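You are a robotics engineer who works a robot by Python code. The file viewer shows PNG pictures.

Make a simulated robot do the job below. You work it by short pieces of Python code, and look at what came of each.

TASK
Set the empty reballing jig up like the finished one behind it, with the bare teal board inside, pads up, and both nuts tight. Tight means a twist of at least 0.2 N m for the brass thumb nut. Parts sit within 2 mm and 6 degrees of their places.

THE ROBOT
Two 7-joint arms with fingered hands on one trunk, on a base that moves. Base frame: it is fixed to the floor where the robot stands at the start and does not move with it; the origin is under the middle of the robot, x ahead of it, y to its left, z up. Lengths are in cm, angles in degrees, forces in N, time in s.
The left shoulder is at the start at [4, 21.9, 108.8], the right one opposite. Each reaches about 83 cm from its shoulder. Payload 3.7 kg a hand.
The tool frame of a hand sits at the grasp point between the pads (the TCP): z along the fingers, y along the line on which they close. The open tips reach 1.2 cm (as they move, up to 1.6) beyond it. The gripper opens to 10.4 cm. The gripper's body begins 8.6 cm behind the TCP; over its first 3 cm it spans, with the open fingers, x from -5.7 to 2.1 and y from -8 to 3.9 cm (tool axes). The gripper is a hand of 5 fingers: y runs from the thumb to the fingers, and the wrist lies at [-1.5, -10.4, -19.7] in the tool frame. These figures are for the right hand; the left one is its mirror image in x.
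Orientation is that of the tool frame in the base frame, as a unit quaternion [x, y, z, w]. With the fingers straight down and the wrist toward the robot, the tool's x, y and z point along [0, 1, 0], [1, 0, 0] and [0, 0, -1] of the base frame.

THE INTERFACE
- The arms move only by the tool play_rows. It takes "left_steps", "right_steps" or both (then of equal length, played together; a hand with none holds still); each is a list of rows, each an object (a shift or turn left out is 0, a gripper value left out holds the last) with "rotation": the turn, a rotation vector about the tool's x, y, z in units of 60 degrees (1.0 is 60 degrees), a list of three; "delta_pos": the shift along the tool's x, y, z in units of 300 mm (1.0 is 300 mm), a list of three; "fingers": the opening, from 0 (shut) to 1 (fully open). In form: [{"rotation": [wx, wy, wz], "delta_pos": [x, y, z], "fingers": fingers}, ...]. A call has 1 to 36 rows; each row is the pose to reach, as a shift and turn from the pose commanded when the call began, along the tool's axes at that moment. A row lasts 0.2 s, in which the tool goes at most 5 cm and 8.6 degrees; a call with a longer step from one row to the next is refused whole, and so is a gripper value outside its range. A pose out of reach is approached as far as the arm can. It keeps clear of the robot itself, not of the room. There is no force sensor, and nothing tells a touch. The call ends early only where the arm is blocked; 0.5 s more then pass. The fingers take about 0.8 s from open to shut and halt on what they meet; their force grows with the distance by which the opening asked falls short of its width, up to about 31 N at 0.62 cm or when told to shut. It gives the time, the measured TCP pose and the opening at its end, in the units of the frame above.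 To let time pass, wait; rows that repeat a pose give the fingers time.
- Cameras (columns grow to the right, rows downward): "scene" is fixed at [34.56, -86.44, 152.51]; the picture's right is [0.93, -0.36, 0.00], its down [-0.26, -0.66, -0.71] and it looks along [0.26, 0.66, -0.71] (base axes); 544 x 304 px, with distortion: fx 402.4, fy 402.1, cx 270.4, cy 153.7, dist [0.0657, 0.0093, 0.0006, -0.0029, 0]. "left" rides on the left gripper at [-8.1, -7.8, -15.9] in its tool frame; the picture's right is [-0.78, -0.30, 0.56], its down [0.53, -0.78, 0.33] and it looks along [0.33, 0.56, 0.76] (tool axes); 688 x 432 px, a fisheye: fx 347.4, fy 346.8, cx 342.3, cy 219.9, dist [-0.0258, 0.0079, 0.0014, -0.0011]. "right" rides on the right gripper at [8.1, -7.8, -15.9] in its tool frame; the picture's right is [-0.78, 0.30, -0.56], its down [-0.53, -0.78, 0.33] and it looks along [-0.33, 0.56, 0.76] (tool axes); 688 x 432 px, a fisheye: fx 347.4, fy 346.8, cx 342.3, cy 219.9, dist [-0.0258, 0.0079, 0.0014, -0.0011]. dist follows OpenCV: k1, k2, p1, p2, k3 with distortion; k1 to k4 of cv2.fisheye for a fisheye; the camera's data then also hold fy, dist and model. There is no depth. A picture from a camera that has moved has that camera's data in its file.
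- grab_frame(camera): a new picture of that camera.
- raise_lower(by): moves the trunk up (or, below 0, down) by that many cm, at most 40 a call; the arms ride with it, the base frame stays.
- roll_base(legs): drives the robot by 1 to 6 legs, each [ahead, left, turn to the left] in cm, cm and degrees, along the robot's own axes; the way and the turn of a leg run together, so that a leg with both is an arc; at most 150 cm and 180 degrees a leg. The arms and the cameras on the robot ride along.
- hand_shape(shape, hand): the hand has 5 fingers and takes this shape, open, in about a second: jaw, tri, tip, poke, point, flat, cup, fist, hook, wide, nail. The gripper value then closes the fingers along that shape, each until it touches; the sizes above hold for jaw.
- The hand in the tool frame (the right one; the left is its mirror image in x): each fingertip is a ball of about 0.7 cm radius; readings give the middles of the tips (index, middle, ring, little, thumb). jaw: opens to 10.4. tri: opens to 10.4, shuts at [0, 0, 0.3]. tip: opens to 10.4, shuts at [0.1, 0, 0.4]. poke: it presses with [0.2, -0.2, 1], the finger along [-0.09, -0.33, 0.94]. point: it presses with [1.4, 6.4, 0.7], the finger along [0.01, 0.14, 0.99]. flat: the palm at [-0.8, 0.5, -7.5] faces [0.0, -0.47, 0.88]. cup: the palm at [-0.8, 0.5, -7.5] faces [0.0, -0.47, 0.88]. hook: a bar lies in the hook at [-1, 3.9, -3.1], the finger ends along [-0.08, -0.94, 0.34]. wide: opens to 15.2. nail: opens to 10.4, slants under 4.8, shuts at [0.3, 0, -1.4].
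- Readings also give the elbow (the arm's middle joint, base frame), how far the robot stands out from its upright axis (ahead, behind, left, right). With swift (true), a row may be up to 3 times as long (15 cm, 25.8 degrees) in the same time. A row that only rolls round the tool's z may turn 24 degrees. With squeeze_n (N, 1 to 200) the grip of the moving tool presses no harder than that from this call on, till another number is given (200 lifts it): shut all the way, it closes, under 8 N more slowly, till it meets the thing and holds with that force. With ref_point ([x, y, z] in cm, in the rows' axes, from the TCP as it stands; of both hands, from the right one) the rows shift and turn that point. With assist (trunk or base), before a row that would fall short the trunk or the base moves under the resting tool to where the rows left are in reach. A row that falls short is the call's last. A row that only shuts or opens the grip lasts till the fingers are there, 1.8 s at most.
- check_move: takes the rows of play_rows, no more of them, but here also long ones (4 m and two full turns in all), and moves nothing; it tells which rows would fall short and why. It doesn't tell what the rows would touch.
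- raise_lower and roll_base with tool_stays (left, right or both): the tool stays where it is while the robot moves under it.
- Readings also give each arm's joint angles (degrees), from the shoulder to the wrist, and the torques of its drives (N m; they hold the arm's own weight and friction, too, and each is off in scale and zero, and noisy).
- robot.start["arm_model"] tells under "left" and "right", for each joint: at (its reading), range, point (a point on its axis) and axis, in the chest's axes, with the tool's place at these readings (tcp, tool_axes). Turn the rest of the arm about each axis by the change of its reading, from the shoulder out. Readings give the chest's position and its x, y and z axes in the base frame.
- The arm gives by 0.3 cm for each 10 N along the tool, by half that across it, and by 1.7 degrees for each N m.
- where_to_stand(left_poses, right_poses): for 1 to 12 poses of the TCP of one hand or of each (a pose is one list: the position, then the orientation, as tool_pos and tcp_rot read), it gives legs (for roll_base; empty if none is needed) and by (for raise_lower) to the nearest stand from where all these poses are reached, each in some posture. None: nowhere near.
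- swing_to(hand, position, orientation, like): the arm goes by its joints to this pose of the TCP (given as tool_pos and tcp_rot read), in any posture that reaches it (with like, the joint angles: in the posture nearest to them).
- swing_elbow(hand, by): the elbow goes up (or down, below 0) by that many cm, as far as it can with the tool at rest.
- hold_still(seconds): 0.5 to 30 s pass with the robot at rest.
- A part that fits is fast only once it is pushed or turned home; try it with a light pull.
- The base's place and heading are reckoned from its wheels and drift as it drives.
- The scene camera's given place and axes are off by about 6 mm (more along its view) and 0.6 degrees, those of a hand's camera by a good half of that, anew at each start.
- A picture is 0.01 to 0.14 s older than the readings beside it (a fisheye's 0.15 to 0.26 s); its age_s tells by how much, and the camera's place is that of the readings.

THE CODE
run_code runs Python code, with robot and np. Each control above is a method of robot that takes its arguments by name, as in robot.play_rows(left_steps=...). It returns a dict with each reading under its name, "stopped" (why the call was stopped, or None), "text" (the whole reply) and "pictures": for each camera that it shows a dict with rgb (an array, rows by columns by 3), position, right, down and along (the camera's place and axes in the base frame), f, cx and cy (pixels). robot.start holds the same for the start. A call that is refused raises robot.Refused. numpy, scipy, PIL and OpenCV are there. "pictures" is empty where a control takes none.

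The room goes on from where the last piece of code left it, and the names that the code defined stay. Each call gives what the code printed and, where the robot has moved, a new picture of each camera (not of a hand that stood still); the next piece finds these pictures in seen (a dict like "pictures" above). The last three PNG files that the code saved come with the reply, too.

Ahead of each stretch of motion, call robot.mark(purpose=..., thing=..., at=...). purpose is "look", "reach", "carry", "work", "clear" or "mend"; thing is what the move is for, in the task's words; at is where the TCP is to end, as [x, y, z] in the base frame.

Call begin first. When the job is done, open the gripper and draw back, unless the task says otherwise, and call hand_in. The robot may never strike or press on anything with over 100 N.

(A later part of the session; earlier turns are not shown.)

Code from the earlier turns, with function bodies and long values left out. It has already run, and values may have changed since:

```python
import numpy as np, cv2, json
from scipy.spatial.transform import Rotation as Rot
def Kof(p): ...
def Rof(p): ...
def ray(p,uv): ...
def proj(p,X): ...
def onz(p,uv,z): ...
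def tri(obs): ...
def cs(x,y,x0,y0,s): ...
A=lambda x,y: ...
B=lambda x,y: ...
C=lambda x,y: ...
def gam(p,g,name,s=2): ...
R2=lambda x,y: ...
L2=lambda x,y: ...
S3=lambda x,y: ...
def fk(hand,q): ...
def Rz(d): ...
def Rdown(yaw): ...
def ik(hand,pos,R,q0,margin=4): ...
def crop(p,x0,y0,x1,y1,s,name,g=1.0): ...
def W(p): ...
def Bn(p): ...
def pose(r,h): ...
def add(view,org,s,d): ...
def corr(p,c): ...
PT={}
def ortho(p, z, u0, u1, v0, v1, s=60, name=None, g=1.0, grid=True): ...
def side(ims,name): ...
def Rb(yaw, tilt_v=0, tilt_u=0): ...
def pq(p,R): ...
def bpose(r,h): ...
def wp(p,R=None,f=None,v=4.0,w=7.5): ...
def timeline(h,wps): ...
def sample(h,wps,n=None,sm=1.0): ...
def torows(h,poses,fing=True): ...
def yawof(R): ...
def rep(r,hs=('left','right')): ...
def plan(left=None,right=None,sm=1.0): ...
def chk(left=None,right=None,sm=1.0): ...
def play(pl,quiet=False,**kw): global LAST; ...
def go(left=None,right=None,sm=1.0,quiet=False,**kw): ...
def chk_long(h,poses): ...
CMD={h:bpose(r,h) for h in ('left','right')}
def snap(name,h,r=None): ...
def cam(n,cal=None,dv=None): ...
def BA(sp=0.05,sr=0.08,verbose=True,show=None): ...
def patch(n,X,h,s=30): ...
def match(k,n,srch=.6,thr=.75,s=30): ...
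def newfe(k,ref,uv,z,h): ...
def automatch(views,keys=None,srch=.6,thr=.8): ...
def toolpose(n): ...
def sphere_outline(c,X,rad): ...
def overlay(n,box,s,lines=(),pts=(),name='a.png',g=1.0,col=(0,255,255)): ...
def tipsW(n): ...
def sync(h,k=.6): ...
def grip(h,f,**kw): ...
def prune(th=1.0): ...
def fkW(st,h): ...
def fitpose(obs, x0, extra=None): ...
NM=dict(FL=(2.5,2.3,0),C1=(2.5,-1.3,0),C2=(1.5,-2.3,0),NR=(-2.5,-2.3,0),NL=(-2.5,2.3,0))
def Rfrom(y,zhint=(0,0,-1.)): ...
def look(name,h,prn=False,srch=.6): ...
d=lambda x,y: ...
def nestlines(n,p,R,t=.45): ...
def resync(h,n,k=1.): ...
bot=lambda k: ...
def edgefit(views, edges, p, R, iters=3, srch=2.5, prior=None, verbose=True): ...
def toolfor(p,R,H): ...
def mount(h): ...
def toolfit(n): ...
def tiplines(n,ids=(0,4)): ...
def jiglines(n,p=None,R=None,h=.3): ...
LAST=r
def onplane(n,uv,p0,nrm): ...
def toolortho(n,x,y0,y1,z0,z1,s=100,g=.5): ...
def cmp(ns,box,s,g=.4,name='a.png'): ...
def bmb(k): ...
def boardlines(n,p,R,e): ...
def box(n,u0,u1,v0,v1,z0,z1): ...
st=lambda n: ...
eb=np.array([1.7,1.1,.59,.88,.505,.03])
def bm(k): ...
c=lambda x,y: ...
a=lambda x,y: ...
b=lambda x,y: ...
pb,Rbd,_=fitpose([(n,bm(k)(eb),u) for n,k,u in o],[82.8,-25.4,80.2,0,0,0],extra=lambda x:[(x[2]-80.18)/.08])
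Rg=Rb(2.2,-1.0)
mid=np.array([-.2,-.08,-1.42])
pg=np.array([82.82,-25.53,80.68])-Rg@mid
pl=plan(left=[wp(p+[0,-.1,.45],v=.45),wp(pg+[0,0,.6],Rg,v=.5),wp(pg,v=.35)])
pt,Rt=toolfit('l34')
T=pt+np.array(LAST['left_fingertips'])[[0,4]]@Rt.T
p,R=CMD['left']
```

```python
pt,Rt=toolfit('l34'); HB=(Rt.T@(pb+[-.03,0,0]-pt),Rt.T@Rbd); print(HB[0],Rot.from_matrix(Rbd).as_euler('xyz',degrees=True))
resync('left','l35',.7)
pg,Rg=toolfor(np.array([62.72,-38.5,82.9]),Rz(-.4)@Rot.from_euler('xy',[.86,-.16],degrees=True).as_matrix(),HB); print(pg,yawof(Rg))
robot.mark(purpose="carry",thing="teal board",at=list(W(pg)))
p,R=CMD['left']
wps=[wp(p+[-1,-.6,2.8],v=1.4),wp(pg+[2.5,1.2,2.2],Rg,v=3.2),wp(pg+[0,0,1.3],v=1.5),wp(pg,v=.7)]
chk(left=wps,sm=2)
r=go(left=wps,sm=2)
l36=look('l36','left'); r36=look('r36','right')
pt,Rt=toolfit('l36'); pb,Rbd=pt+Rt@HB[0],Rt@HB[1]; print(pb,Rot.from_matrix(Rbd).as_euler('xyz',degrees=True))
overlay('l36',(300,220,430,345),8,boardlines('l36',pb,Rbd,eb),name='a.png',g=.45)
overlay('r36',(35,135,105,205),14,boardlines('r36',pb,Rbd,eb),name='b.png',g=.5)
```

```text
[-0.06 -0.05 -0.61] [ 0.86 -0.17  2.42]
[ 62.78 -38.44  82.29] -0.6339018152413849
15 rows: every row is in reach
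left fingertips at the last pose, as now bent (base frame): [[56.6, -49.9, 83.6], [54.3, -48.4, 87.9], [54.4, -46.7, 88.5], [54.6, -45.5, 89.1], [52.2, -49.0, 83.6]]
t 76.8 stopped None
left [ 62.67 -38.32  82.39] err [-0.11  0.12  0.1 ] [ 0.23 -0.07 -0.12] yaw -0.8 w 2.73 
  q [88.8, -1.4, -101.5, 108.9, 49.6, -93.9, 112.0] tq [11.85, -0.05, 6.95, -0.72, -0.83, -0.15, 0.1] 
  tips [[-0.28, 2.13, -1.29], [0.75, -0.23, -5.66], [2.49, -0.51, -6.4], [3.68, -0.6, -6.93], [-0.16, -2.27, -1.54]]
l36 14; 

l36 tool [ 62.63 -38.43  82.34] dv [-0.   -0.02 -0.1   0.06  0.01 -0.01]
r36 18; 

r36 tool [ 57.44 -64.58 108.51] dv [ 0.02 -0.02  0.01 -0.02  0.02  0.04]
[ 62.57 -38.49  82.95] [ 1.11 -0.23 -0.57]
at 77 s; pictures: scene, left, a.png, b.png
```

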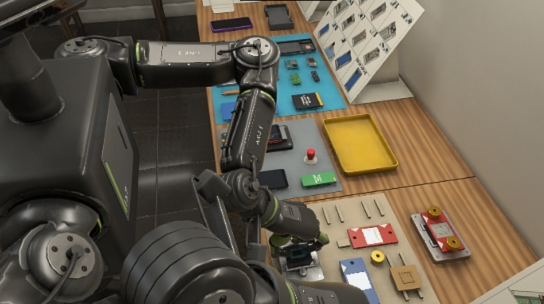

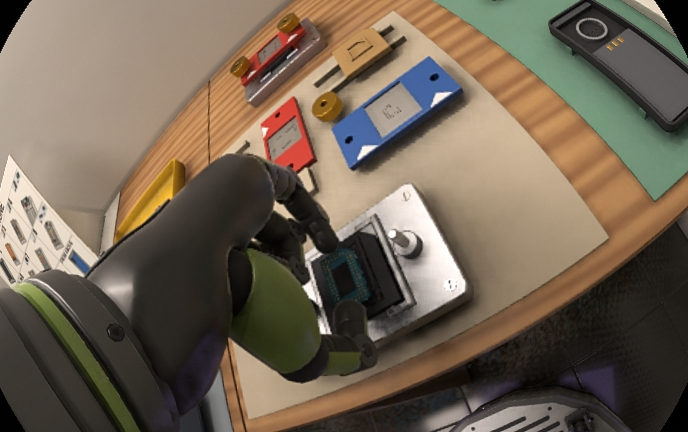

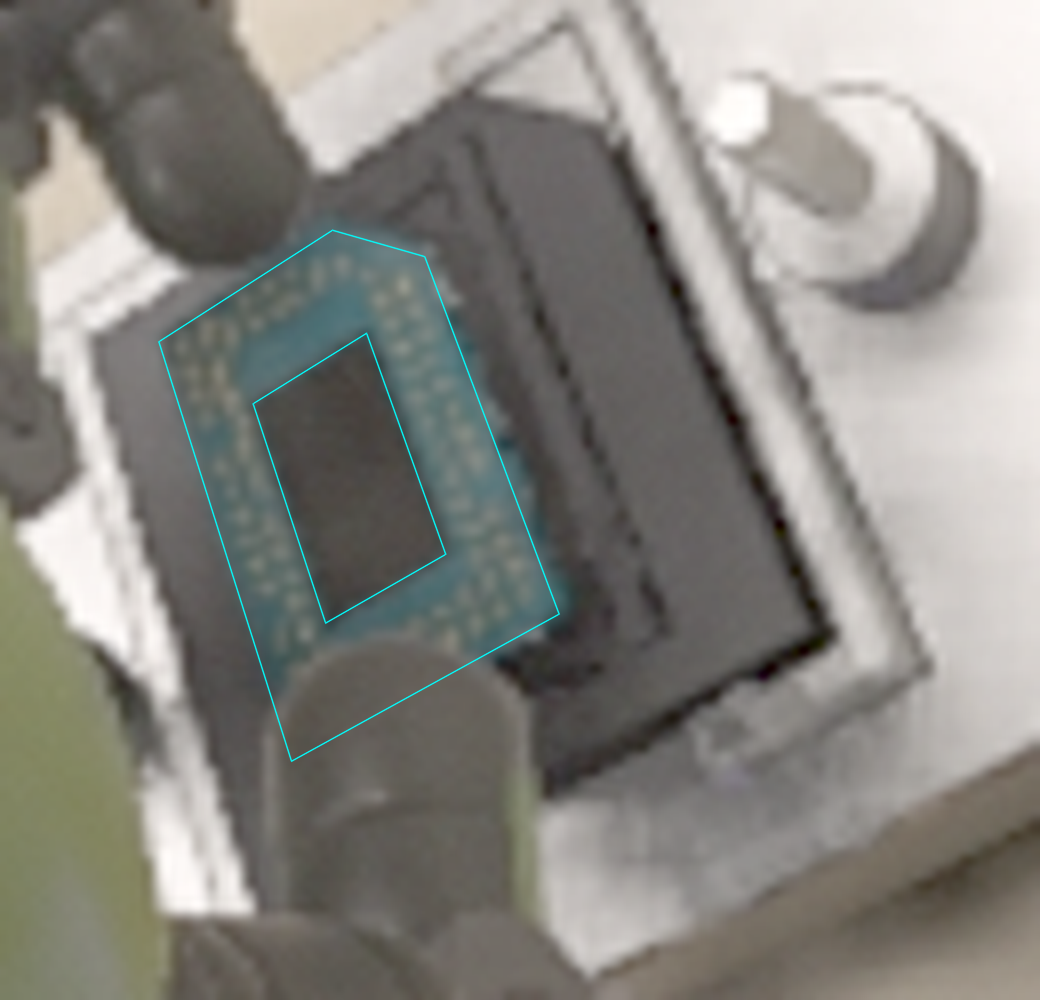

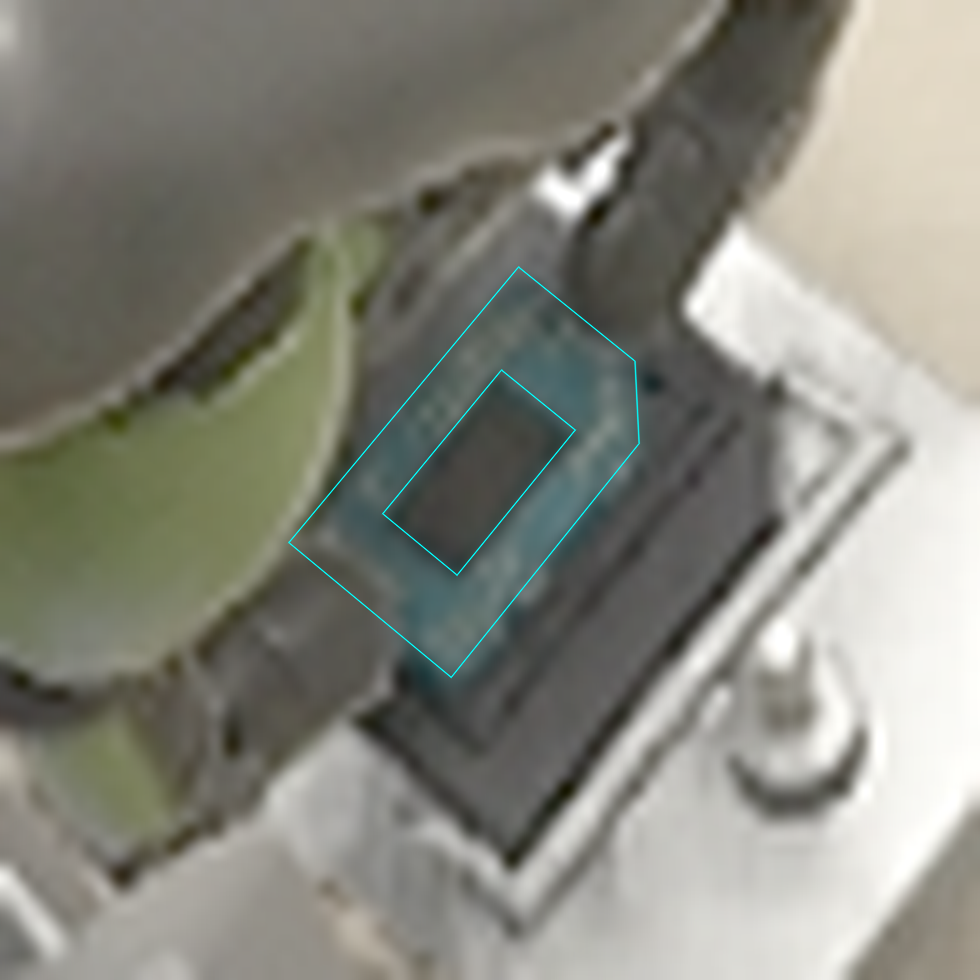

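```python
def pocketlines(n,p,R,hr=.2):
    L=[]
    for A,B,z in ((1.8,1.2,0),(1.8,1.2,hr),(2.05,1.45,0),(2.05,1.45,hr)):
        L.append(np.array([[A,B,z],[A,-B,z],[-A,-B,z],[-A,B,z],[A,B,z]]))
    L.append(np.array([NM[k] for k in ('FL','C1','C2','NR','NL','FL')]))
    return [proj(cam(n),W(p+Q@R.T)) for Q in L]
pn=np.array([62.75,-38.49,81.98]); Rn=Rz(-.4)
side([overlay('l36',(305,225,415,330),8,name=None,g=.35),overlay('l36',(305,225,415,330),8,pocketlines('l36',pn,Rn),name=None,g=.35)],'a.png')
side([overlay('l18',(305,230,415,335),8,name=None,g=.3),overlay('l18',(305,230,415,335),8,pocketlines('l18',pn,Rn),name=None,g=.3)],'b.png')
E={'l36':[(bm('cFL')(eb),bm('cFR')(eb),.15,.85),(bm('cFR')(eb),bm('cNR')(eb),.1,.9),(bm('cNR')(eb),bm('cNL')(eb),.15,.85),(bm('cNL')(eb),bm('cFL')(eb),.1,.9)]}
pbe,Rbe=edgefit(['l36'],E,pb,Rbd,srch=2,prior=[1,1,.01,.05,.05,10])
pb32=np.array([82.82,-25.51,80.19]); Rb32=Rot.from_rotvec(np.radians([.86,-.16,2.42])).as_matrix()
print('reference picture:'); edgefit(['l32'],{'l32':E['l36']},pb32,Rb32,srch=2,prior=[1,1,.01,.05,.05,10])
E2={'l32':[(bm(k1)(eb)-[0,0,z],bm(k2)(eb)-[0,0,z],.1,.9) for k1,k2,z in (('FL','C1',0),('C1','C2',0),('C2','NR',.13),('NR','NL',.13),('NL','FL',0))]}
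edgefit(['l32'],E2,pb32,Rb32,srch=2,prior=[1,1,.01,.05,.05,10]);
```

```text
edgefit 20 rms 0.55 [ 62.56 -38.51  82.96] [ 1.11 -0.23 -0.23]
reference picture:
edgefit 20 rms 0.55 [ 82.8  -25.49  80.19] [ 0.86 -0.18  2.12]
edgefit 38 rms 0.57 [ 82.85 -25.48  80.19] [ 0.86 -0.18  2.19]
at 77 s; pictures: a.png, b.png
```

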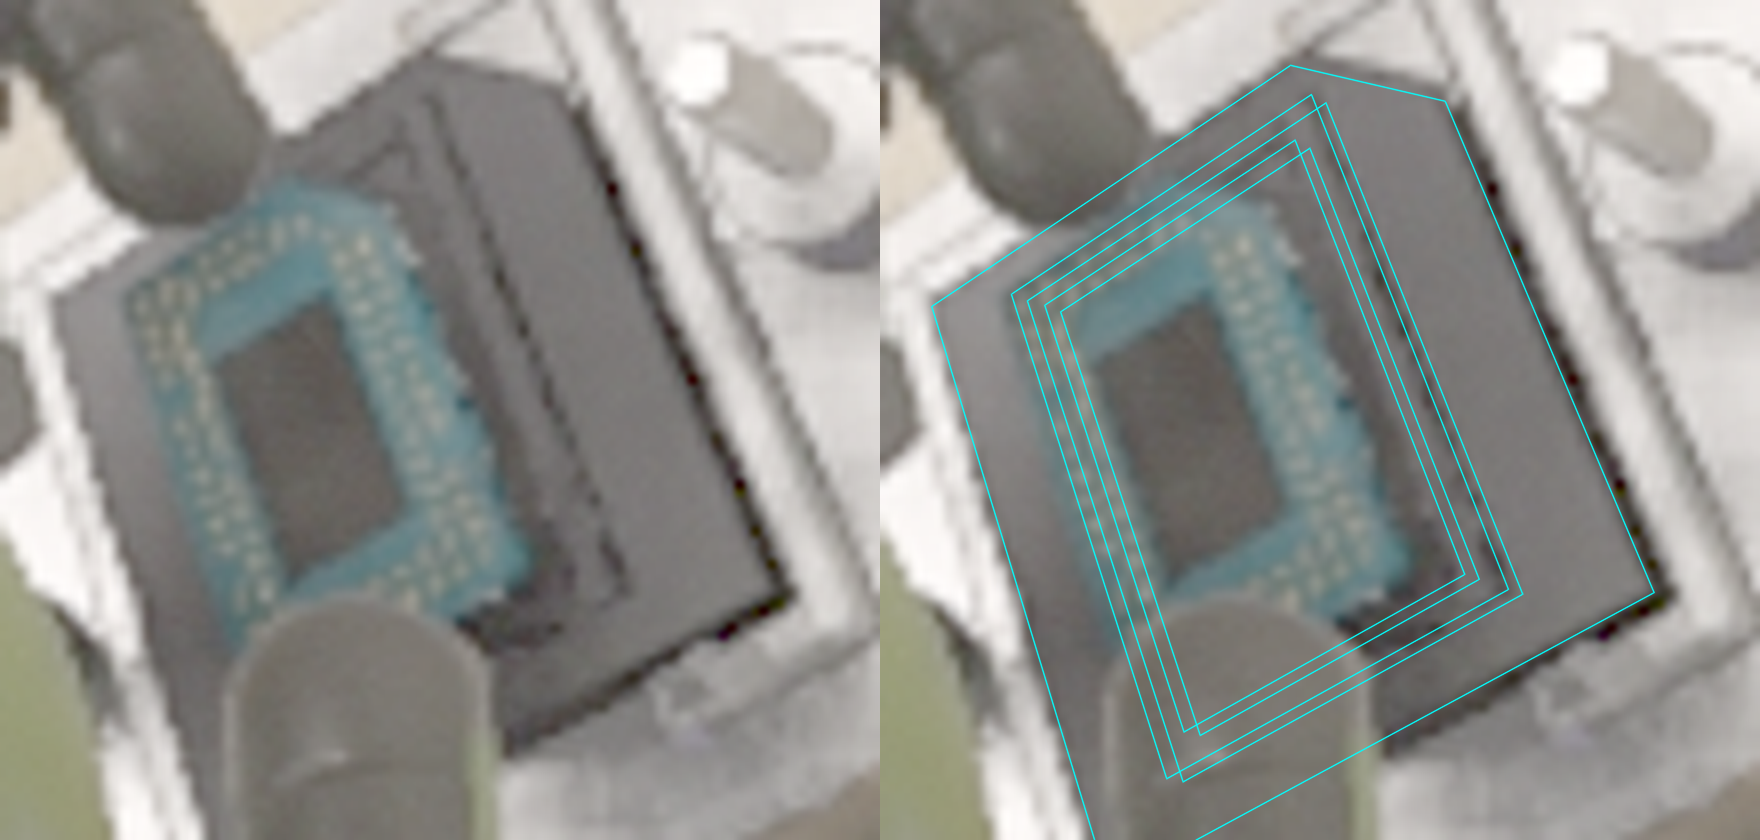

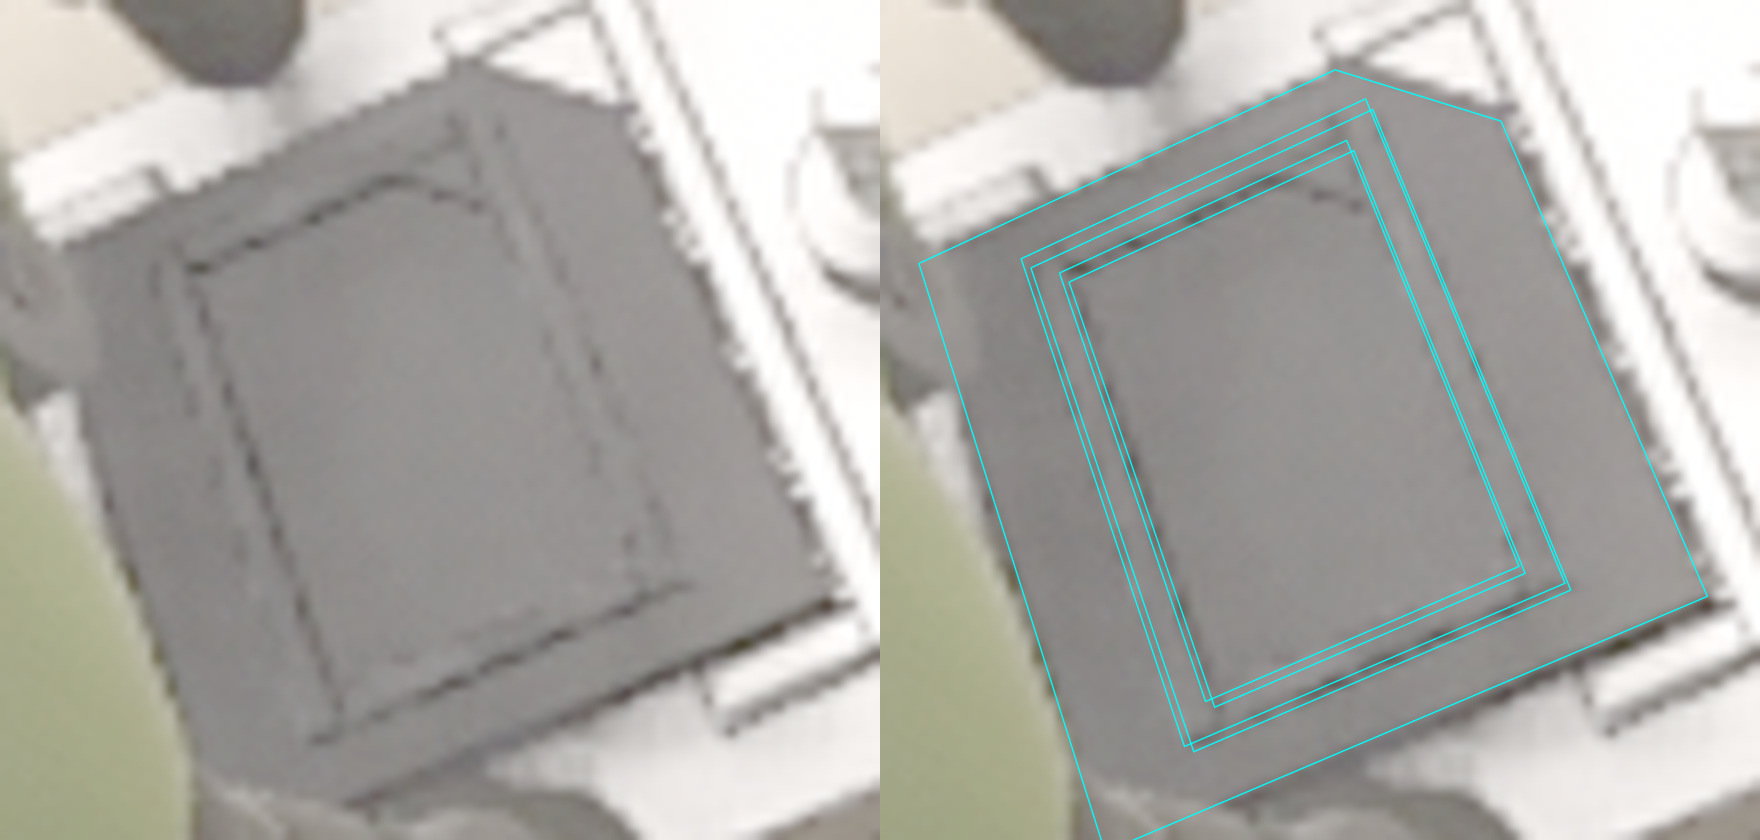

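```python
pt,Rt=toolfit('l36'); pb=np.array([62.60,-38.50,82.95]); Rbd=Rbe; HB=(Rt.T@(pb-pt),Rt.T@Rbd)
PC=np.array([62.77,-38.49,81.98])
p,R=CMD['left']; d=np.array([PC[0]-pb[0],PC[1]-pb[1],-.66])
robot.mark(purpose="carry",thing="teal board",at=list(W(pt+d)))
r=go(left=[wp(p+d*[1,1,.45],v=.3),wp(p+d,v=.25)])
l37=look('l37','left')
pt,Rt=toolfit('l37'); pb,Rbd=pt+Rt@HB[0],Rt@HB[1]; print(pb,Rot.from_matrix(Rbd).as_euler('xyz',degrees=True))
side([overlay('l37',(300,225,410,330),8,name=None,g=.35),overlay('l37',(300,225,410,330),8,pocketlines('l37',PC,Rn)[1::2]+boardlines('l37',pb,Rbd,eb),name=None,g=.35)],'a.png')
```

```text
t 78.1 stopped None
left [ 62.94 -38.5   81.78] err [-0.02 -0.07  0.15] [ 0.32 -0.15 -0.21] yaw -0.8 w 2.76 
  q [88.2, -1.5, -102.1, 108.4, 48.7, -93.4, 112.1] tq [11.65, 0.57, 6.31, -0.75, -0.36, 0.03, 0.02] 
  tips [[-0.28, 2.13, -1.29], [0.75, -0.23, -5.66], [2.49, -0.51, -6.4], [3.68, -0.6, -6.93], [-0.16, -2.27, -1.54]]
l37 13; 

l37 tool [ 62.82 -38.48  81.76] dv [-0.02  0.08 -0.06  0.01 -0.04 -0.07]
[ 62.78 -38.55  82.37] [ 1.06 -0.35 -0.22]
at 78 s; pictures: scene, left, a.png
```

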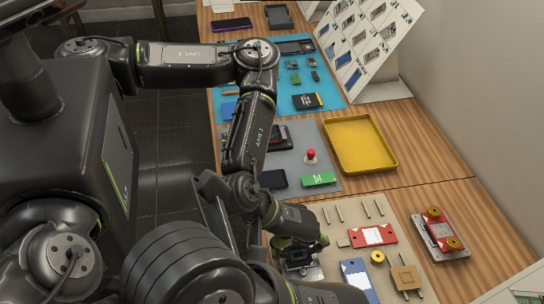

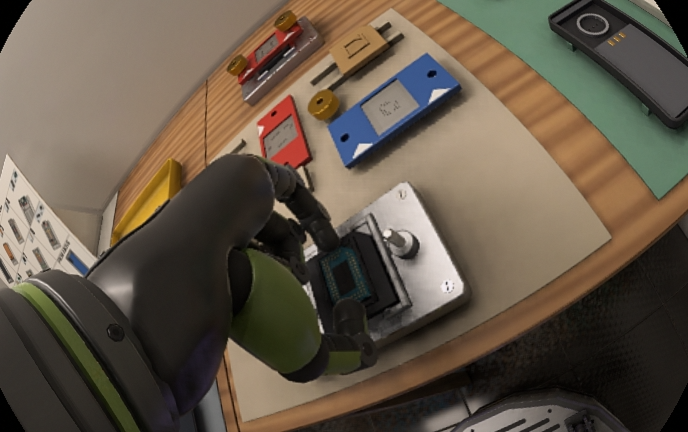

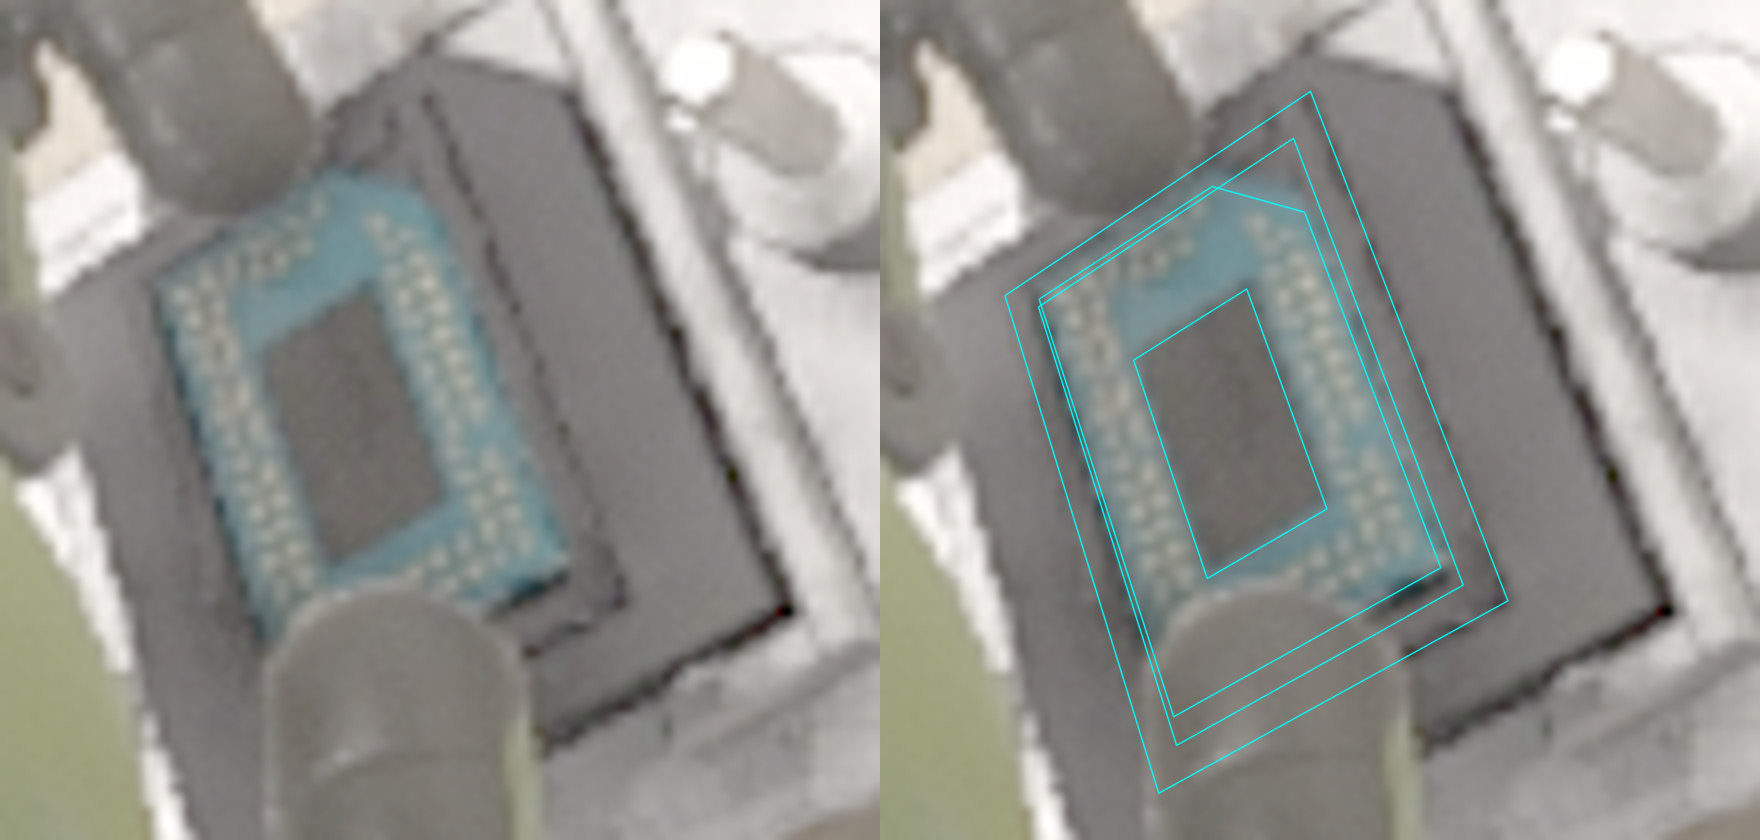

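```python
p,R=CMD['left']; p=p+[-.08,.06,-.1]
r=play({'left':[(p,R,0.),(p,R,0.)]},quiet=True)
l38=look('l38','left')
pt,Rt=toolfit('l38'); pb,Rbd=pt+Rt@HB[0],Rt@HB[1]
pbe,Rbe=edgefit(['l38'],{'l38':E['l36']},pb,Rbd,srch=2,prior=[1,1,.01,.05,.05,10]); print(pb)
side([overlay('l38',(300,225,410,330),8,name=None,g=.35),overlay('l38',(300,225,410,330),8,pocketlines('l38',PC,Rn)[1::2]+boardlines('l38',pbe,Rbe,eb),name=None,g=.35)],'a.png'); rep(r,['left'])
```

```text
l38 13; 

l38 tool [ 62.84 -38.46  81.72] dv [ 0.07 -0.    0.01 -0.04 -0.1  -0.11]
edgefit 20 rms 0.63 [ 62.87 -38.56  82.33] [ 0.93 -0.41 -0.16]
[ 62.81 -38.53  82.33]
t 78.7 stopped None
left [ 62.95 -38.45  81.75] err [ 0.08 -0.08  0.22] [ 0.17 -0.32 -0.21] yaw -0.8 w 2.81 
  q [88.1, -1.3, -102.2, 108.6, 48.5, -93.3, 112.1] tq [10.86, 0.88, 5.33, 0.18, -0.12, -0.22, -0.01] 
  tips [[-0.28, 2.13, -1.29], [0.75, -0.23, -5.66], [2.49, -0.51, -6.4], [3.68, -0.6, -6.93], [-0.16, -2.27, -1.54]]
at 79 s; pictures: scene, a.png
```

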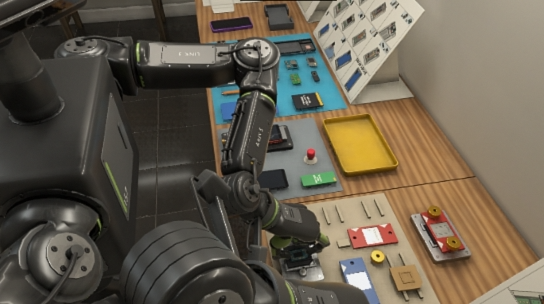

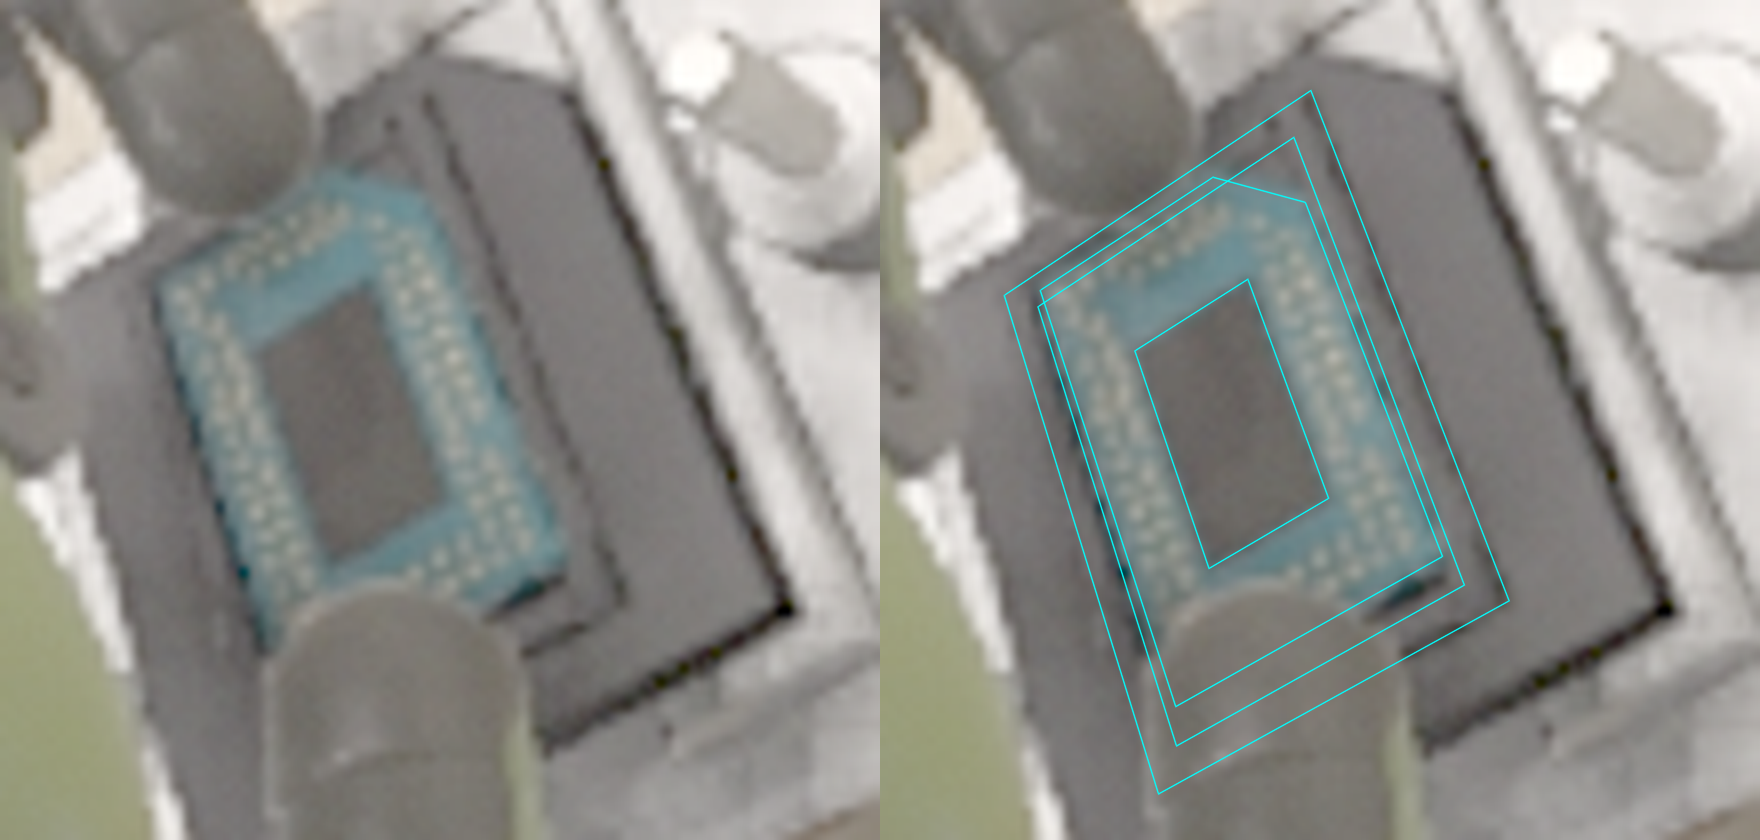

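```python
p,R=CMD['left']; p=p+[-.05,.02,.24]
r=play({'left':[(p,R,0.),(p,R,0.)]},quiet=True)
l39=look('l39','left')
pt,Rt=toolfit('l39'); pb,Rbd=pt+Rt@HB[0],Rt@HB[1]
pbe,Rbe=edgefit(['l39'],{'l39':E['l36']},pb,Rbd,srch=2,prior=[1,1,.01,.05,.05,10]); print(pb)
side([overlay('l39',(300,225,410,330),8,name=None,g=.35),overlay('l39',(300,225,410,330),8,pocketlines('l39',PC,Rn)[1::2]+boardlines('l39',pbe,Rbe,eb),name=None,g=.35)],'a.png'); rep(r,['left'])
```

```text
l39 13; 

l39 tool [ 62.73 -38.36  81.74] dv [ 0.02 -0.01  0.06  0.02 -0.03 -0.05]
edgefit 19 rms 0.67 [ 62.75 -38.49  82.35] [ 1.05 -0.33 -1.08]
[ 62.7  -38.43  82.35]
t 79.1 stopped None
left [ 62.73 -38.34  81.92] err [-0.09  0.    0.15] [ 0.25 -0.24 -0.37] yaw -1.0 w 2.79 
  q [88.2, -1.3, -102.1, 108.8, 48.7, -93.6, 112.2] tq [11.74, 0.29, 6.67, -0.18, -0.55, -0.21, 0.06] 
  tips [[-0.28, 2.13, -1.29], [0.75, -0.23, -5.66], [2.49, -0.51, -6.4], [3.68, -0.6, -6.93], [-0.16, -2.27, -1.54]]
at 79 s; pictures: scene, a.png
```

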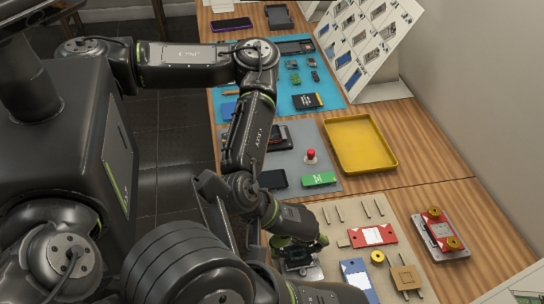

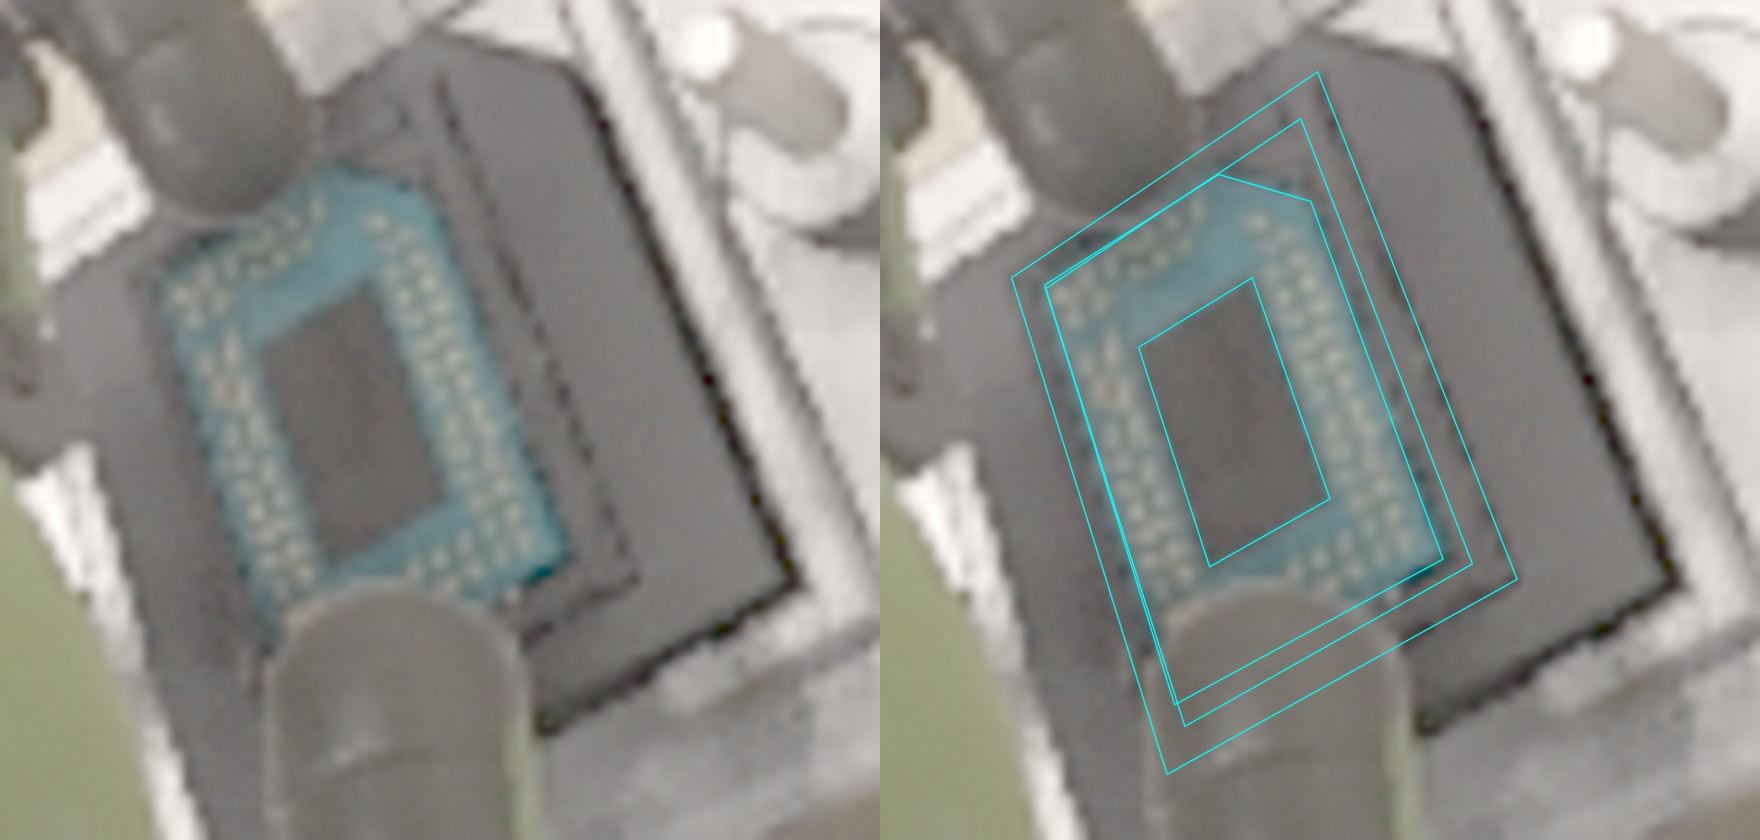

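```python
p,R=CMD['left']
robot.mark(purpose="clear",thing="teal board",at=list(W(p+[0,0,.8])))
r=play({'left':[(p,R,.40),(p,R,.40),(p+[0,0,.4],R,.40),(p+[0,0,.9],R,.40)]})
l40=look('l40','left'); r40=look('r40','right')
pb=PC+[0,0,.14]
side([overlay('l40',(305,230,415,335),8,name=None,g=.35),overlay('l40',(305,230,415,335),8,pocketlines('l40',PC,Rn)[1::2]+boardlines('l40',pb,Rn,eb),name=None,g=.35)],'a.png')
side([overlay('r40',(40,140,100,200),14,name=None,g=.45),overlay('r40',(40,140,100,200),14,boardlines('r40',pb,Rn,eb),name=None,g=.45)],'b.png')
```

```text
t 80.9 stopped None
left [ 62.72 -38.28  82.66] err [-0.1   0.07 -0.01] [ 0.32 -0.15 -0.37] yaw -1.0 w 4.22 
  q [88.9, -1.1, -100.9, 109.3, 49.7, -94.3, 111.7] tq [12.28, 0.72, 7.35, -0.31, -0.72, -0.25, 0.07] 
  tips [[0.01, 2.84, -1.37], [0.83, -0.41, -4.69], [2.43, -0.71, -5.53], [3.54, -0.76, -6.23], [-0.11, -2.95, -1.49]]
l40 11; 

l40 tool [ 62.69 -38.34  82.54] dv [ 0.1   0.04  0.29 -0.04  0.03  0.04]
r40 18; 

r40 tool [ 57.44 -64.58 108.5 ] dv [ 0.02 -0.02  0.01 -0.01  0.02  0.04]
at 81 s; pictures: scene, left, a.png, b.png
```

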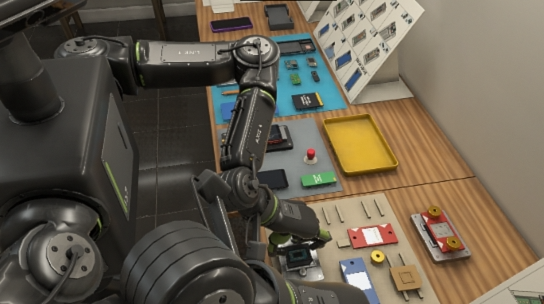

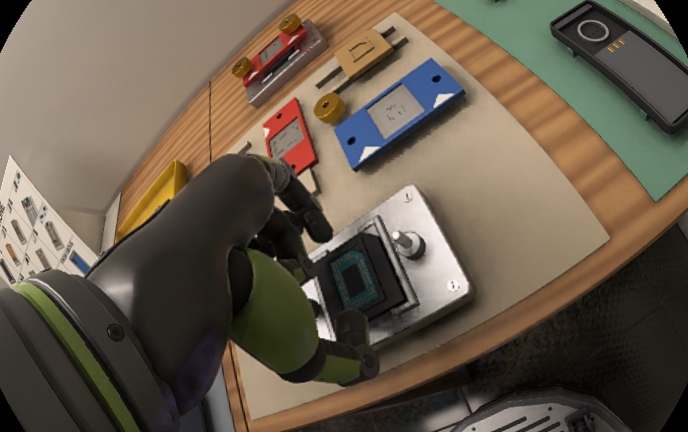

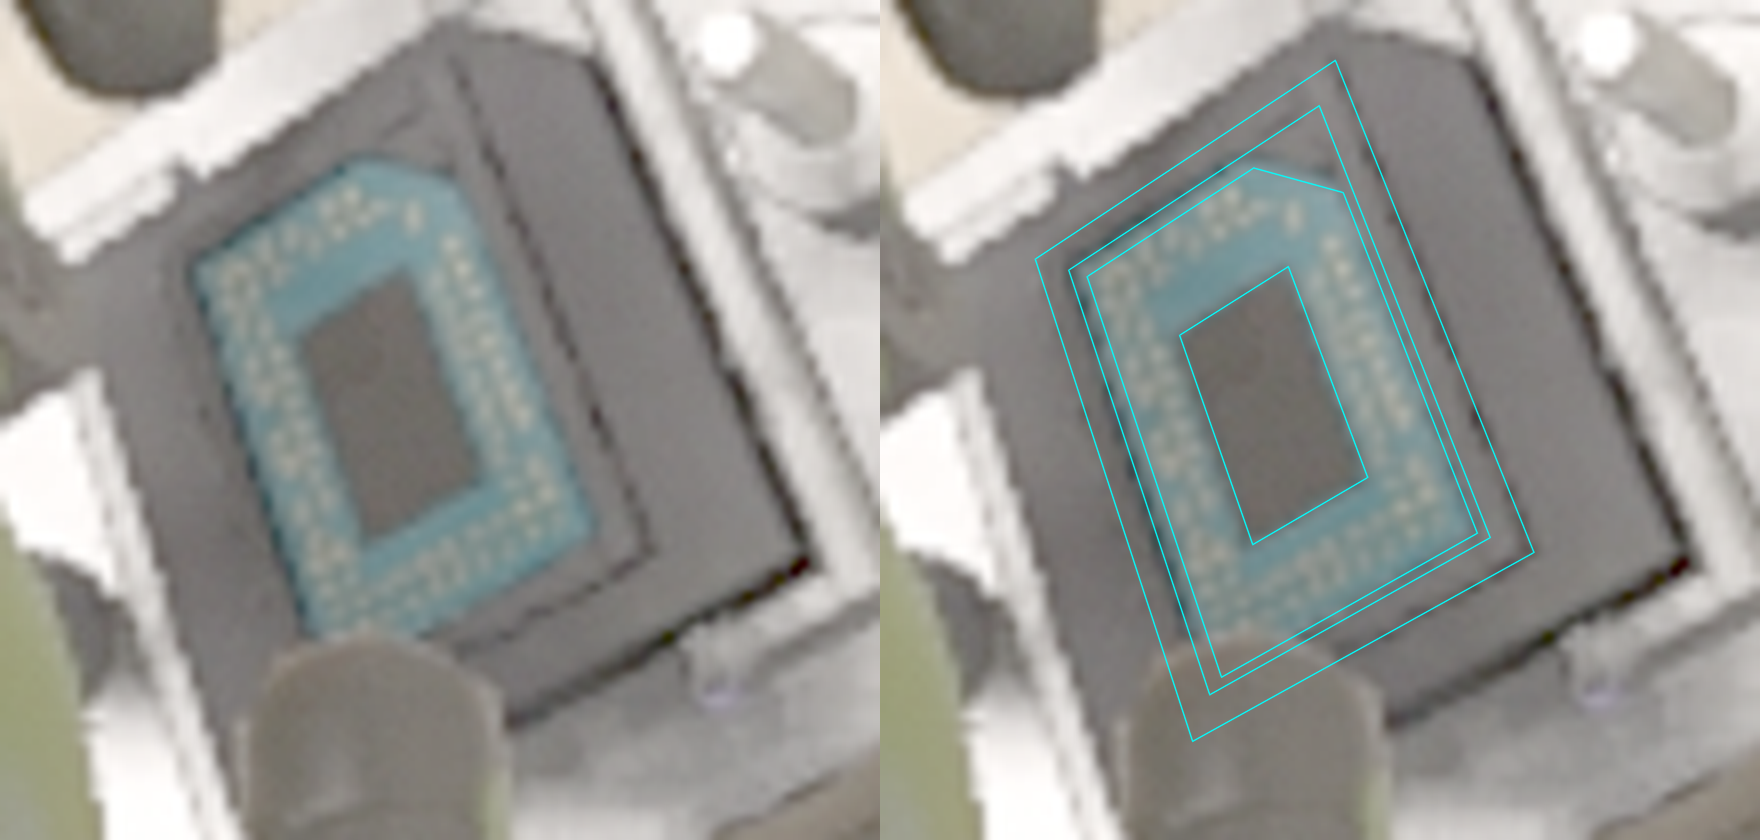

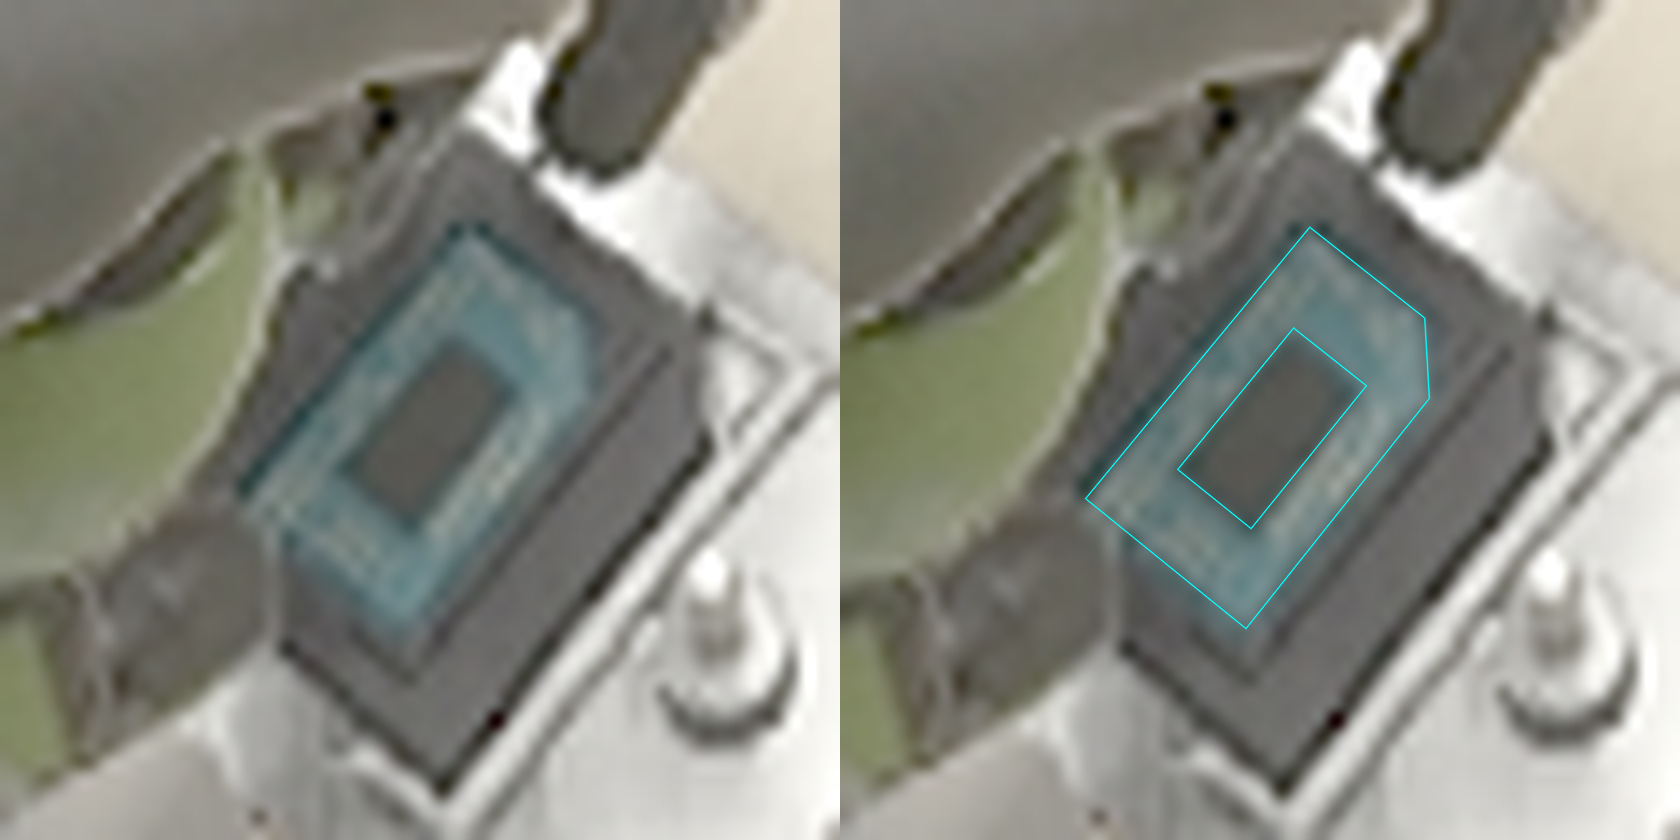

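```python
print([ (k,Bn(PT[k])) for k in ('redh1','redh2','rt1','rt2','nut1','nut2','fn1','fn2','ft1','ft2')])
zf=Bn(PT['redh1'])[2]
side([ortho(cam(n),zf,73.5,85,-39.5,-33,90,g=.8) for n in ('l28','l32','l23')],'a.png')
side([ortho(cam('l28'),zf,u-1,u+1,v-1,v+1,220,g=.8,grid=False) for u,v in ((75.3,-36.1),(82.95,-36.35))]+[ortho(cam('l3'),83.8,61.7,63.7,v-1,v+1,220,g=.9,grid=False) for v in (-34.65,-42.35)],'b.png')
side([overlay('l12',(305,15,355,65),16,name=None),overlay('l12',(360,50,410,100),16,name=None)],'c.png')
```

```text
[('redh1', array([ 75.27, -36.09,  80.78])), ('redh2', array([ 82.88, -36.35,  80.79])), ('rt1', array([ 76.  , -34.19,  80.83])), ('rt2', array([ 82.2 , -34.43,  80.83])), ('nut1', array([ 64.4 , -29.22,  81.53])), ('nut2', array([ 78.01, -41.35,  81.59])), ('fn1', array([ 92.33, -35.03,  84.26])), ('fn2', array([ 92.31, -42.61,  84.25])), ('ft1', array([ 90.39, -35.74,  82.86])), ('ft2', array([ 90.33, -41.98,  82.87]))]
at 81 s; pictures: a.png, b.png, c.png
```

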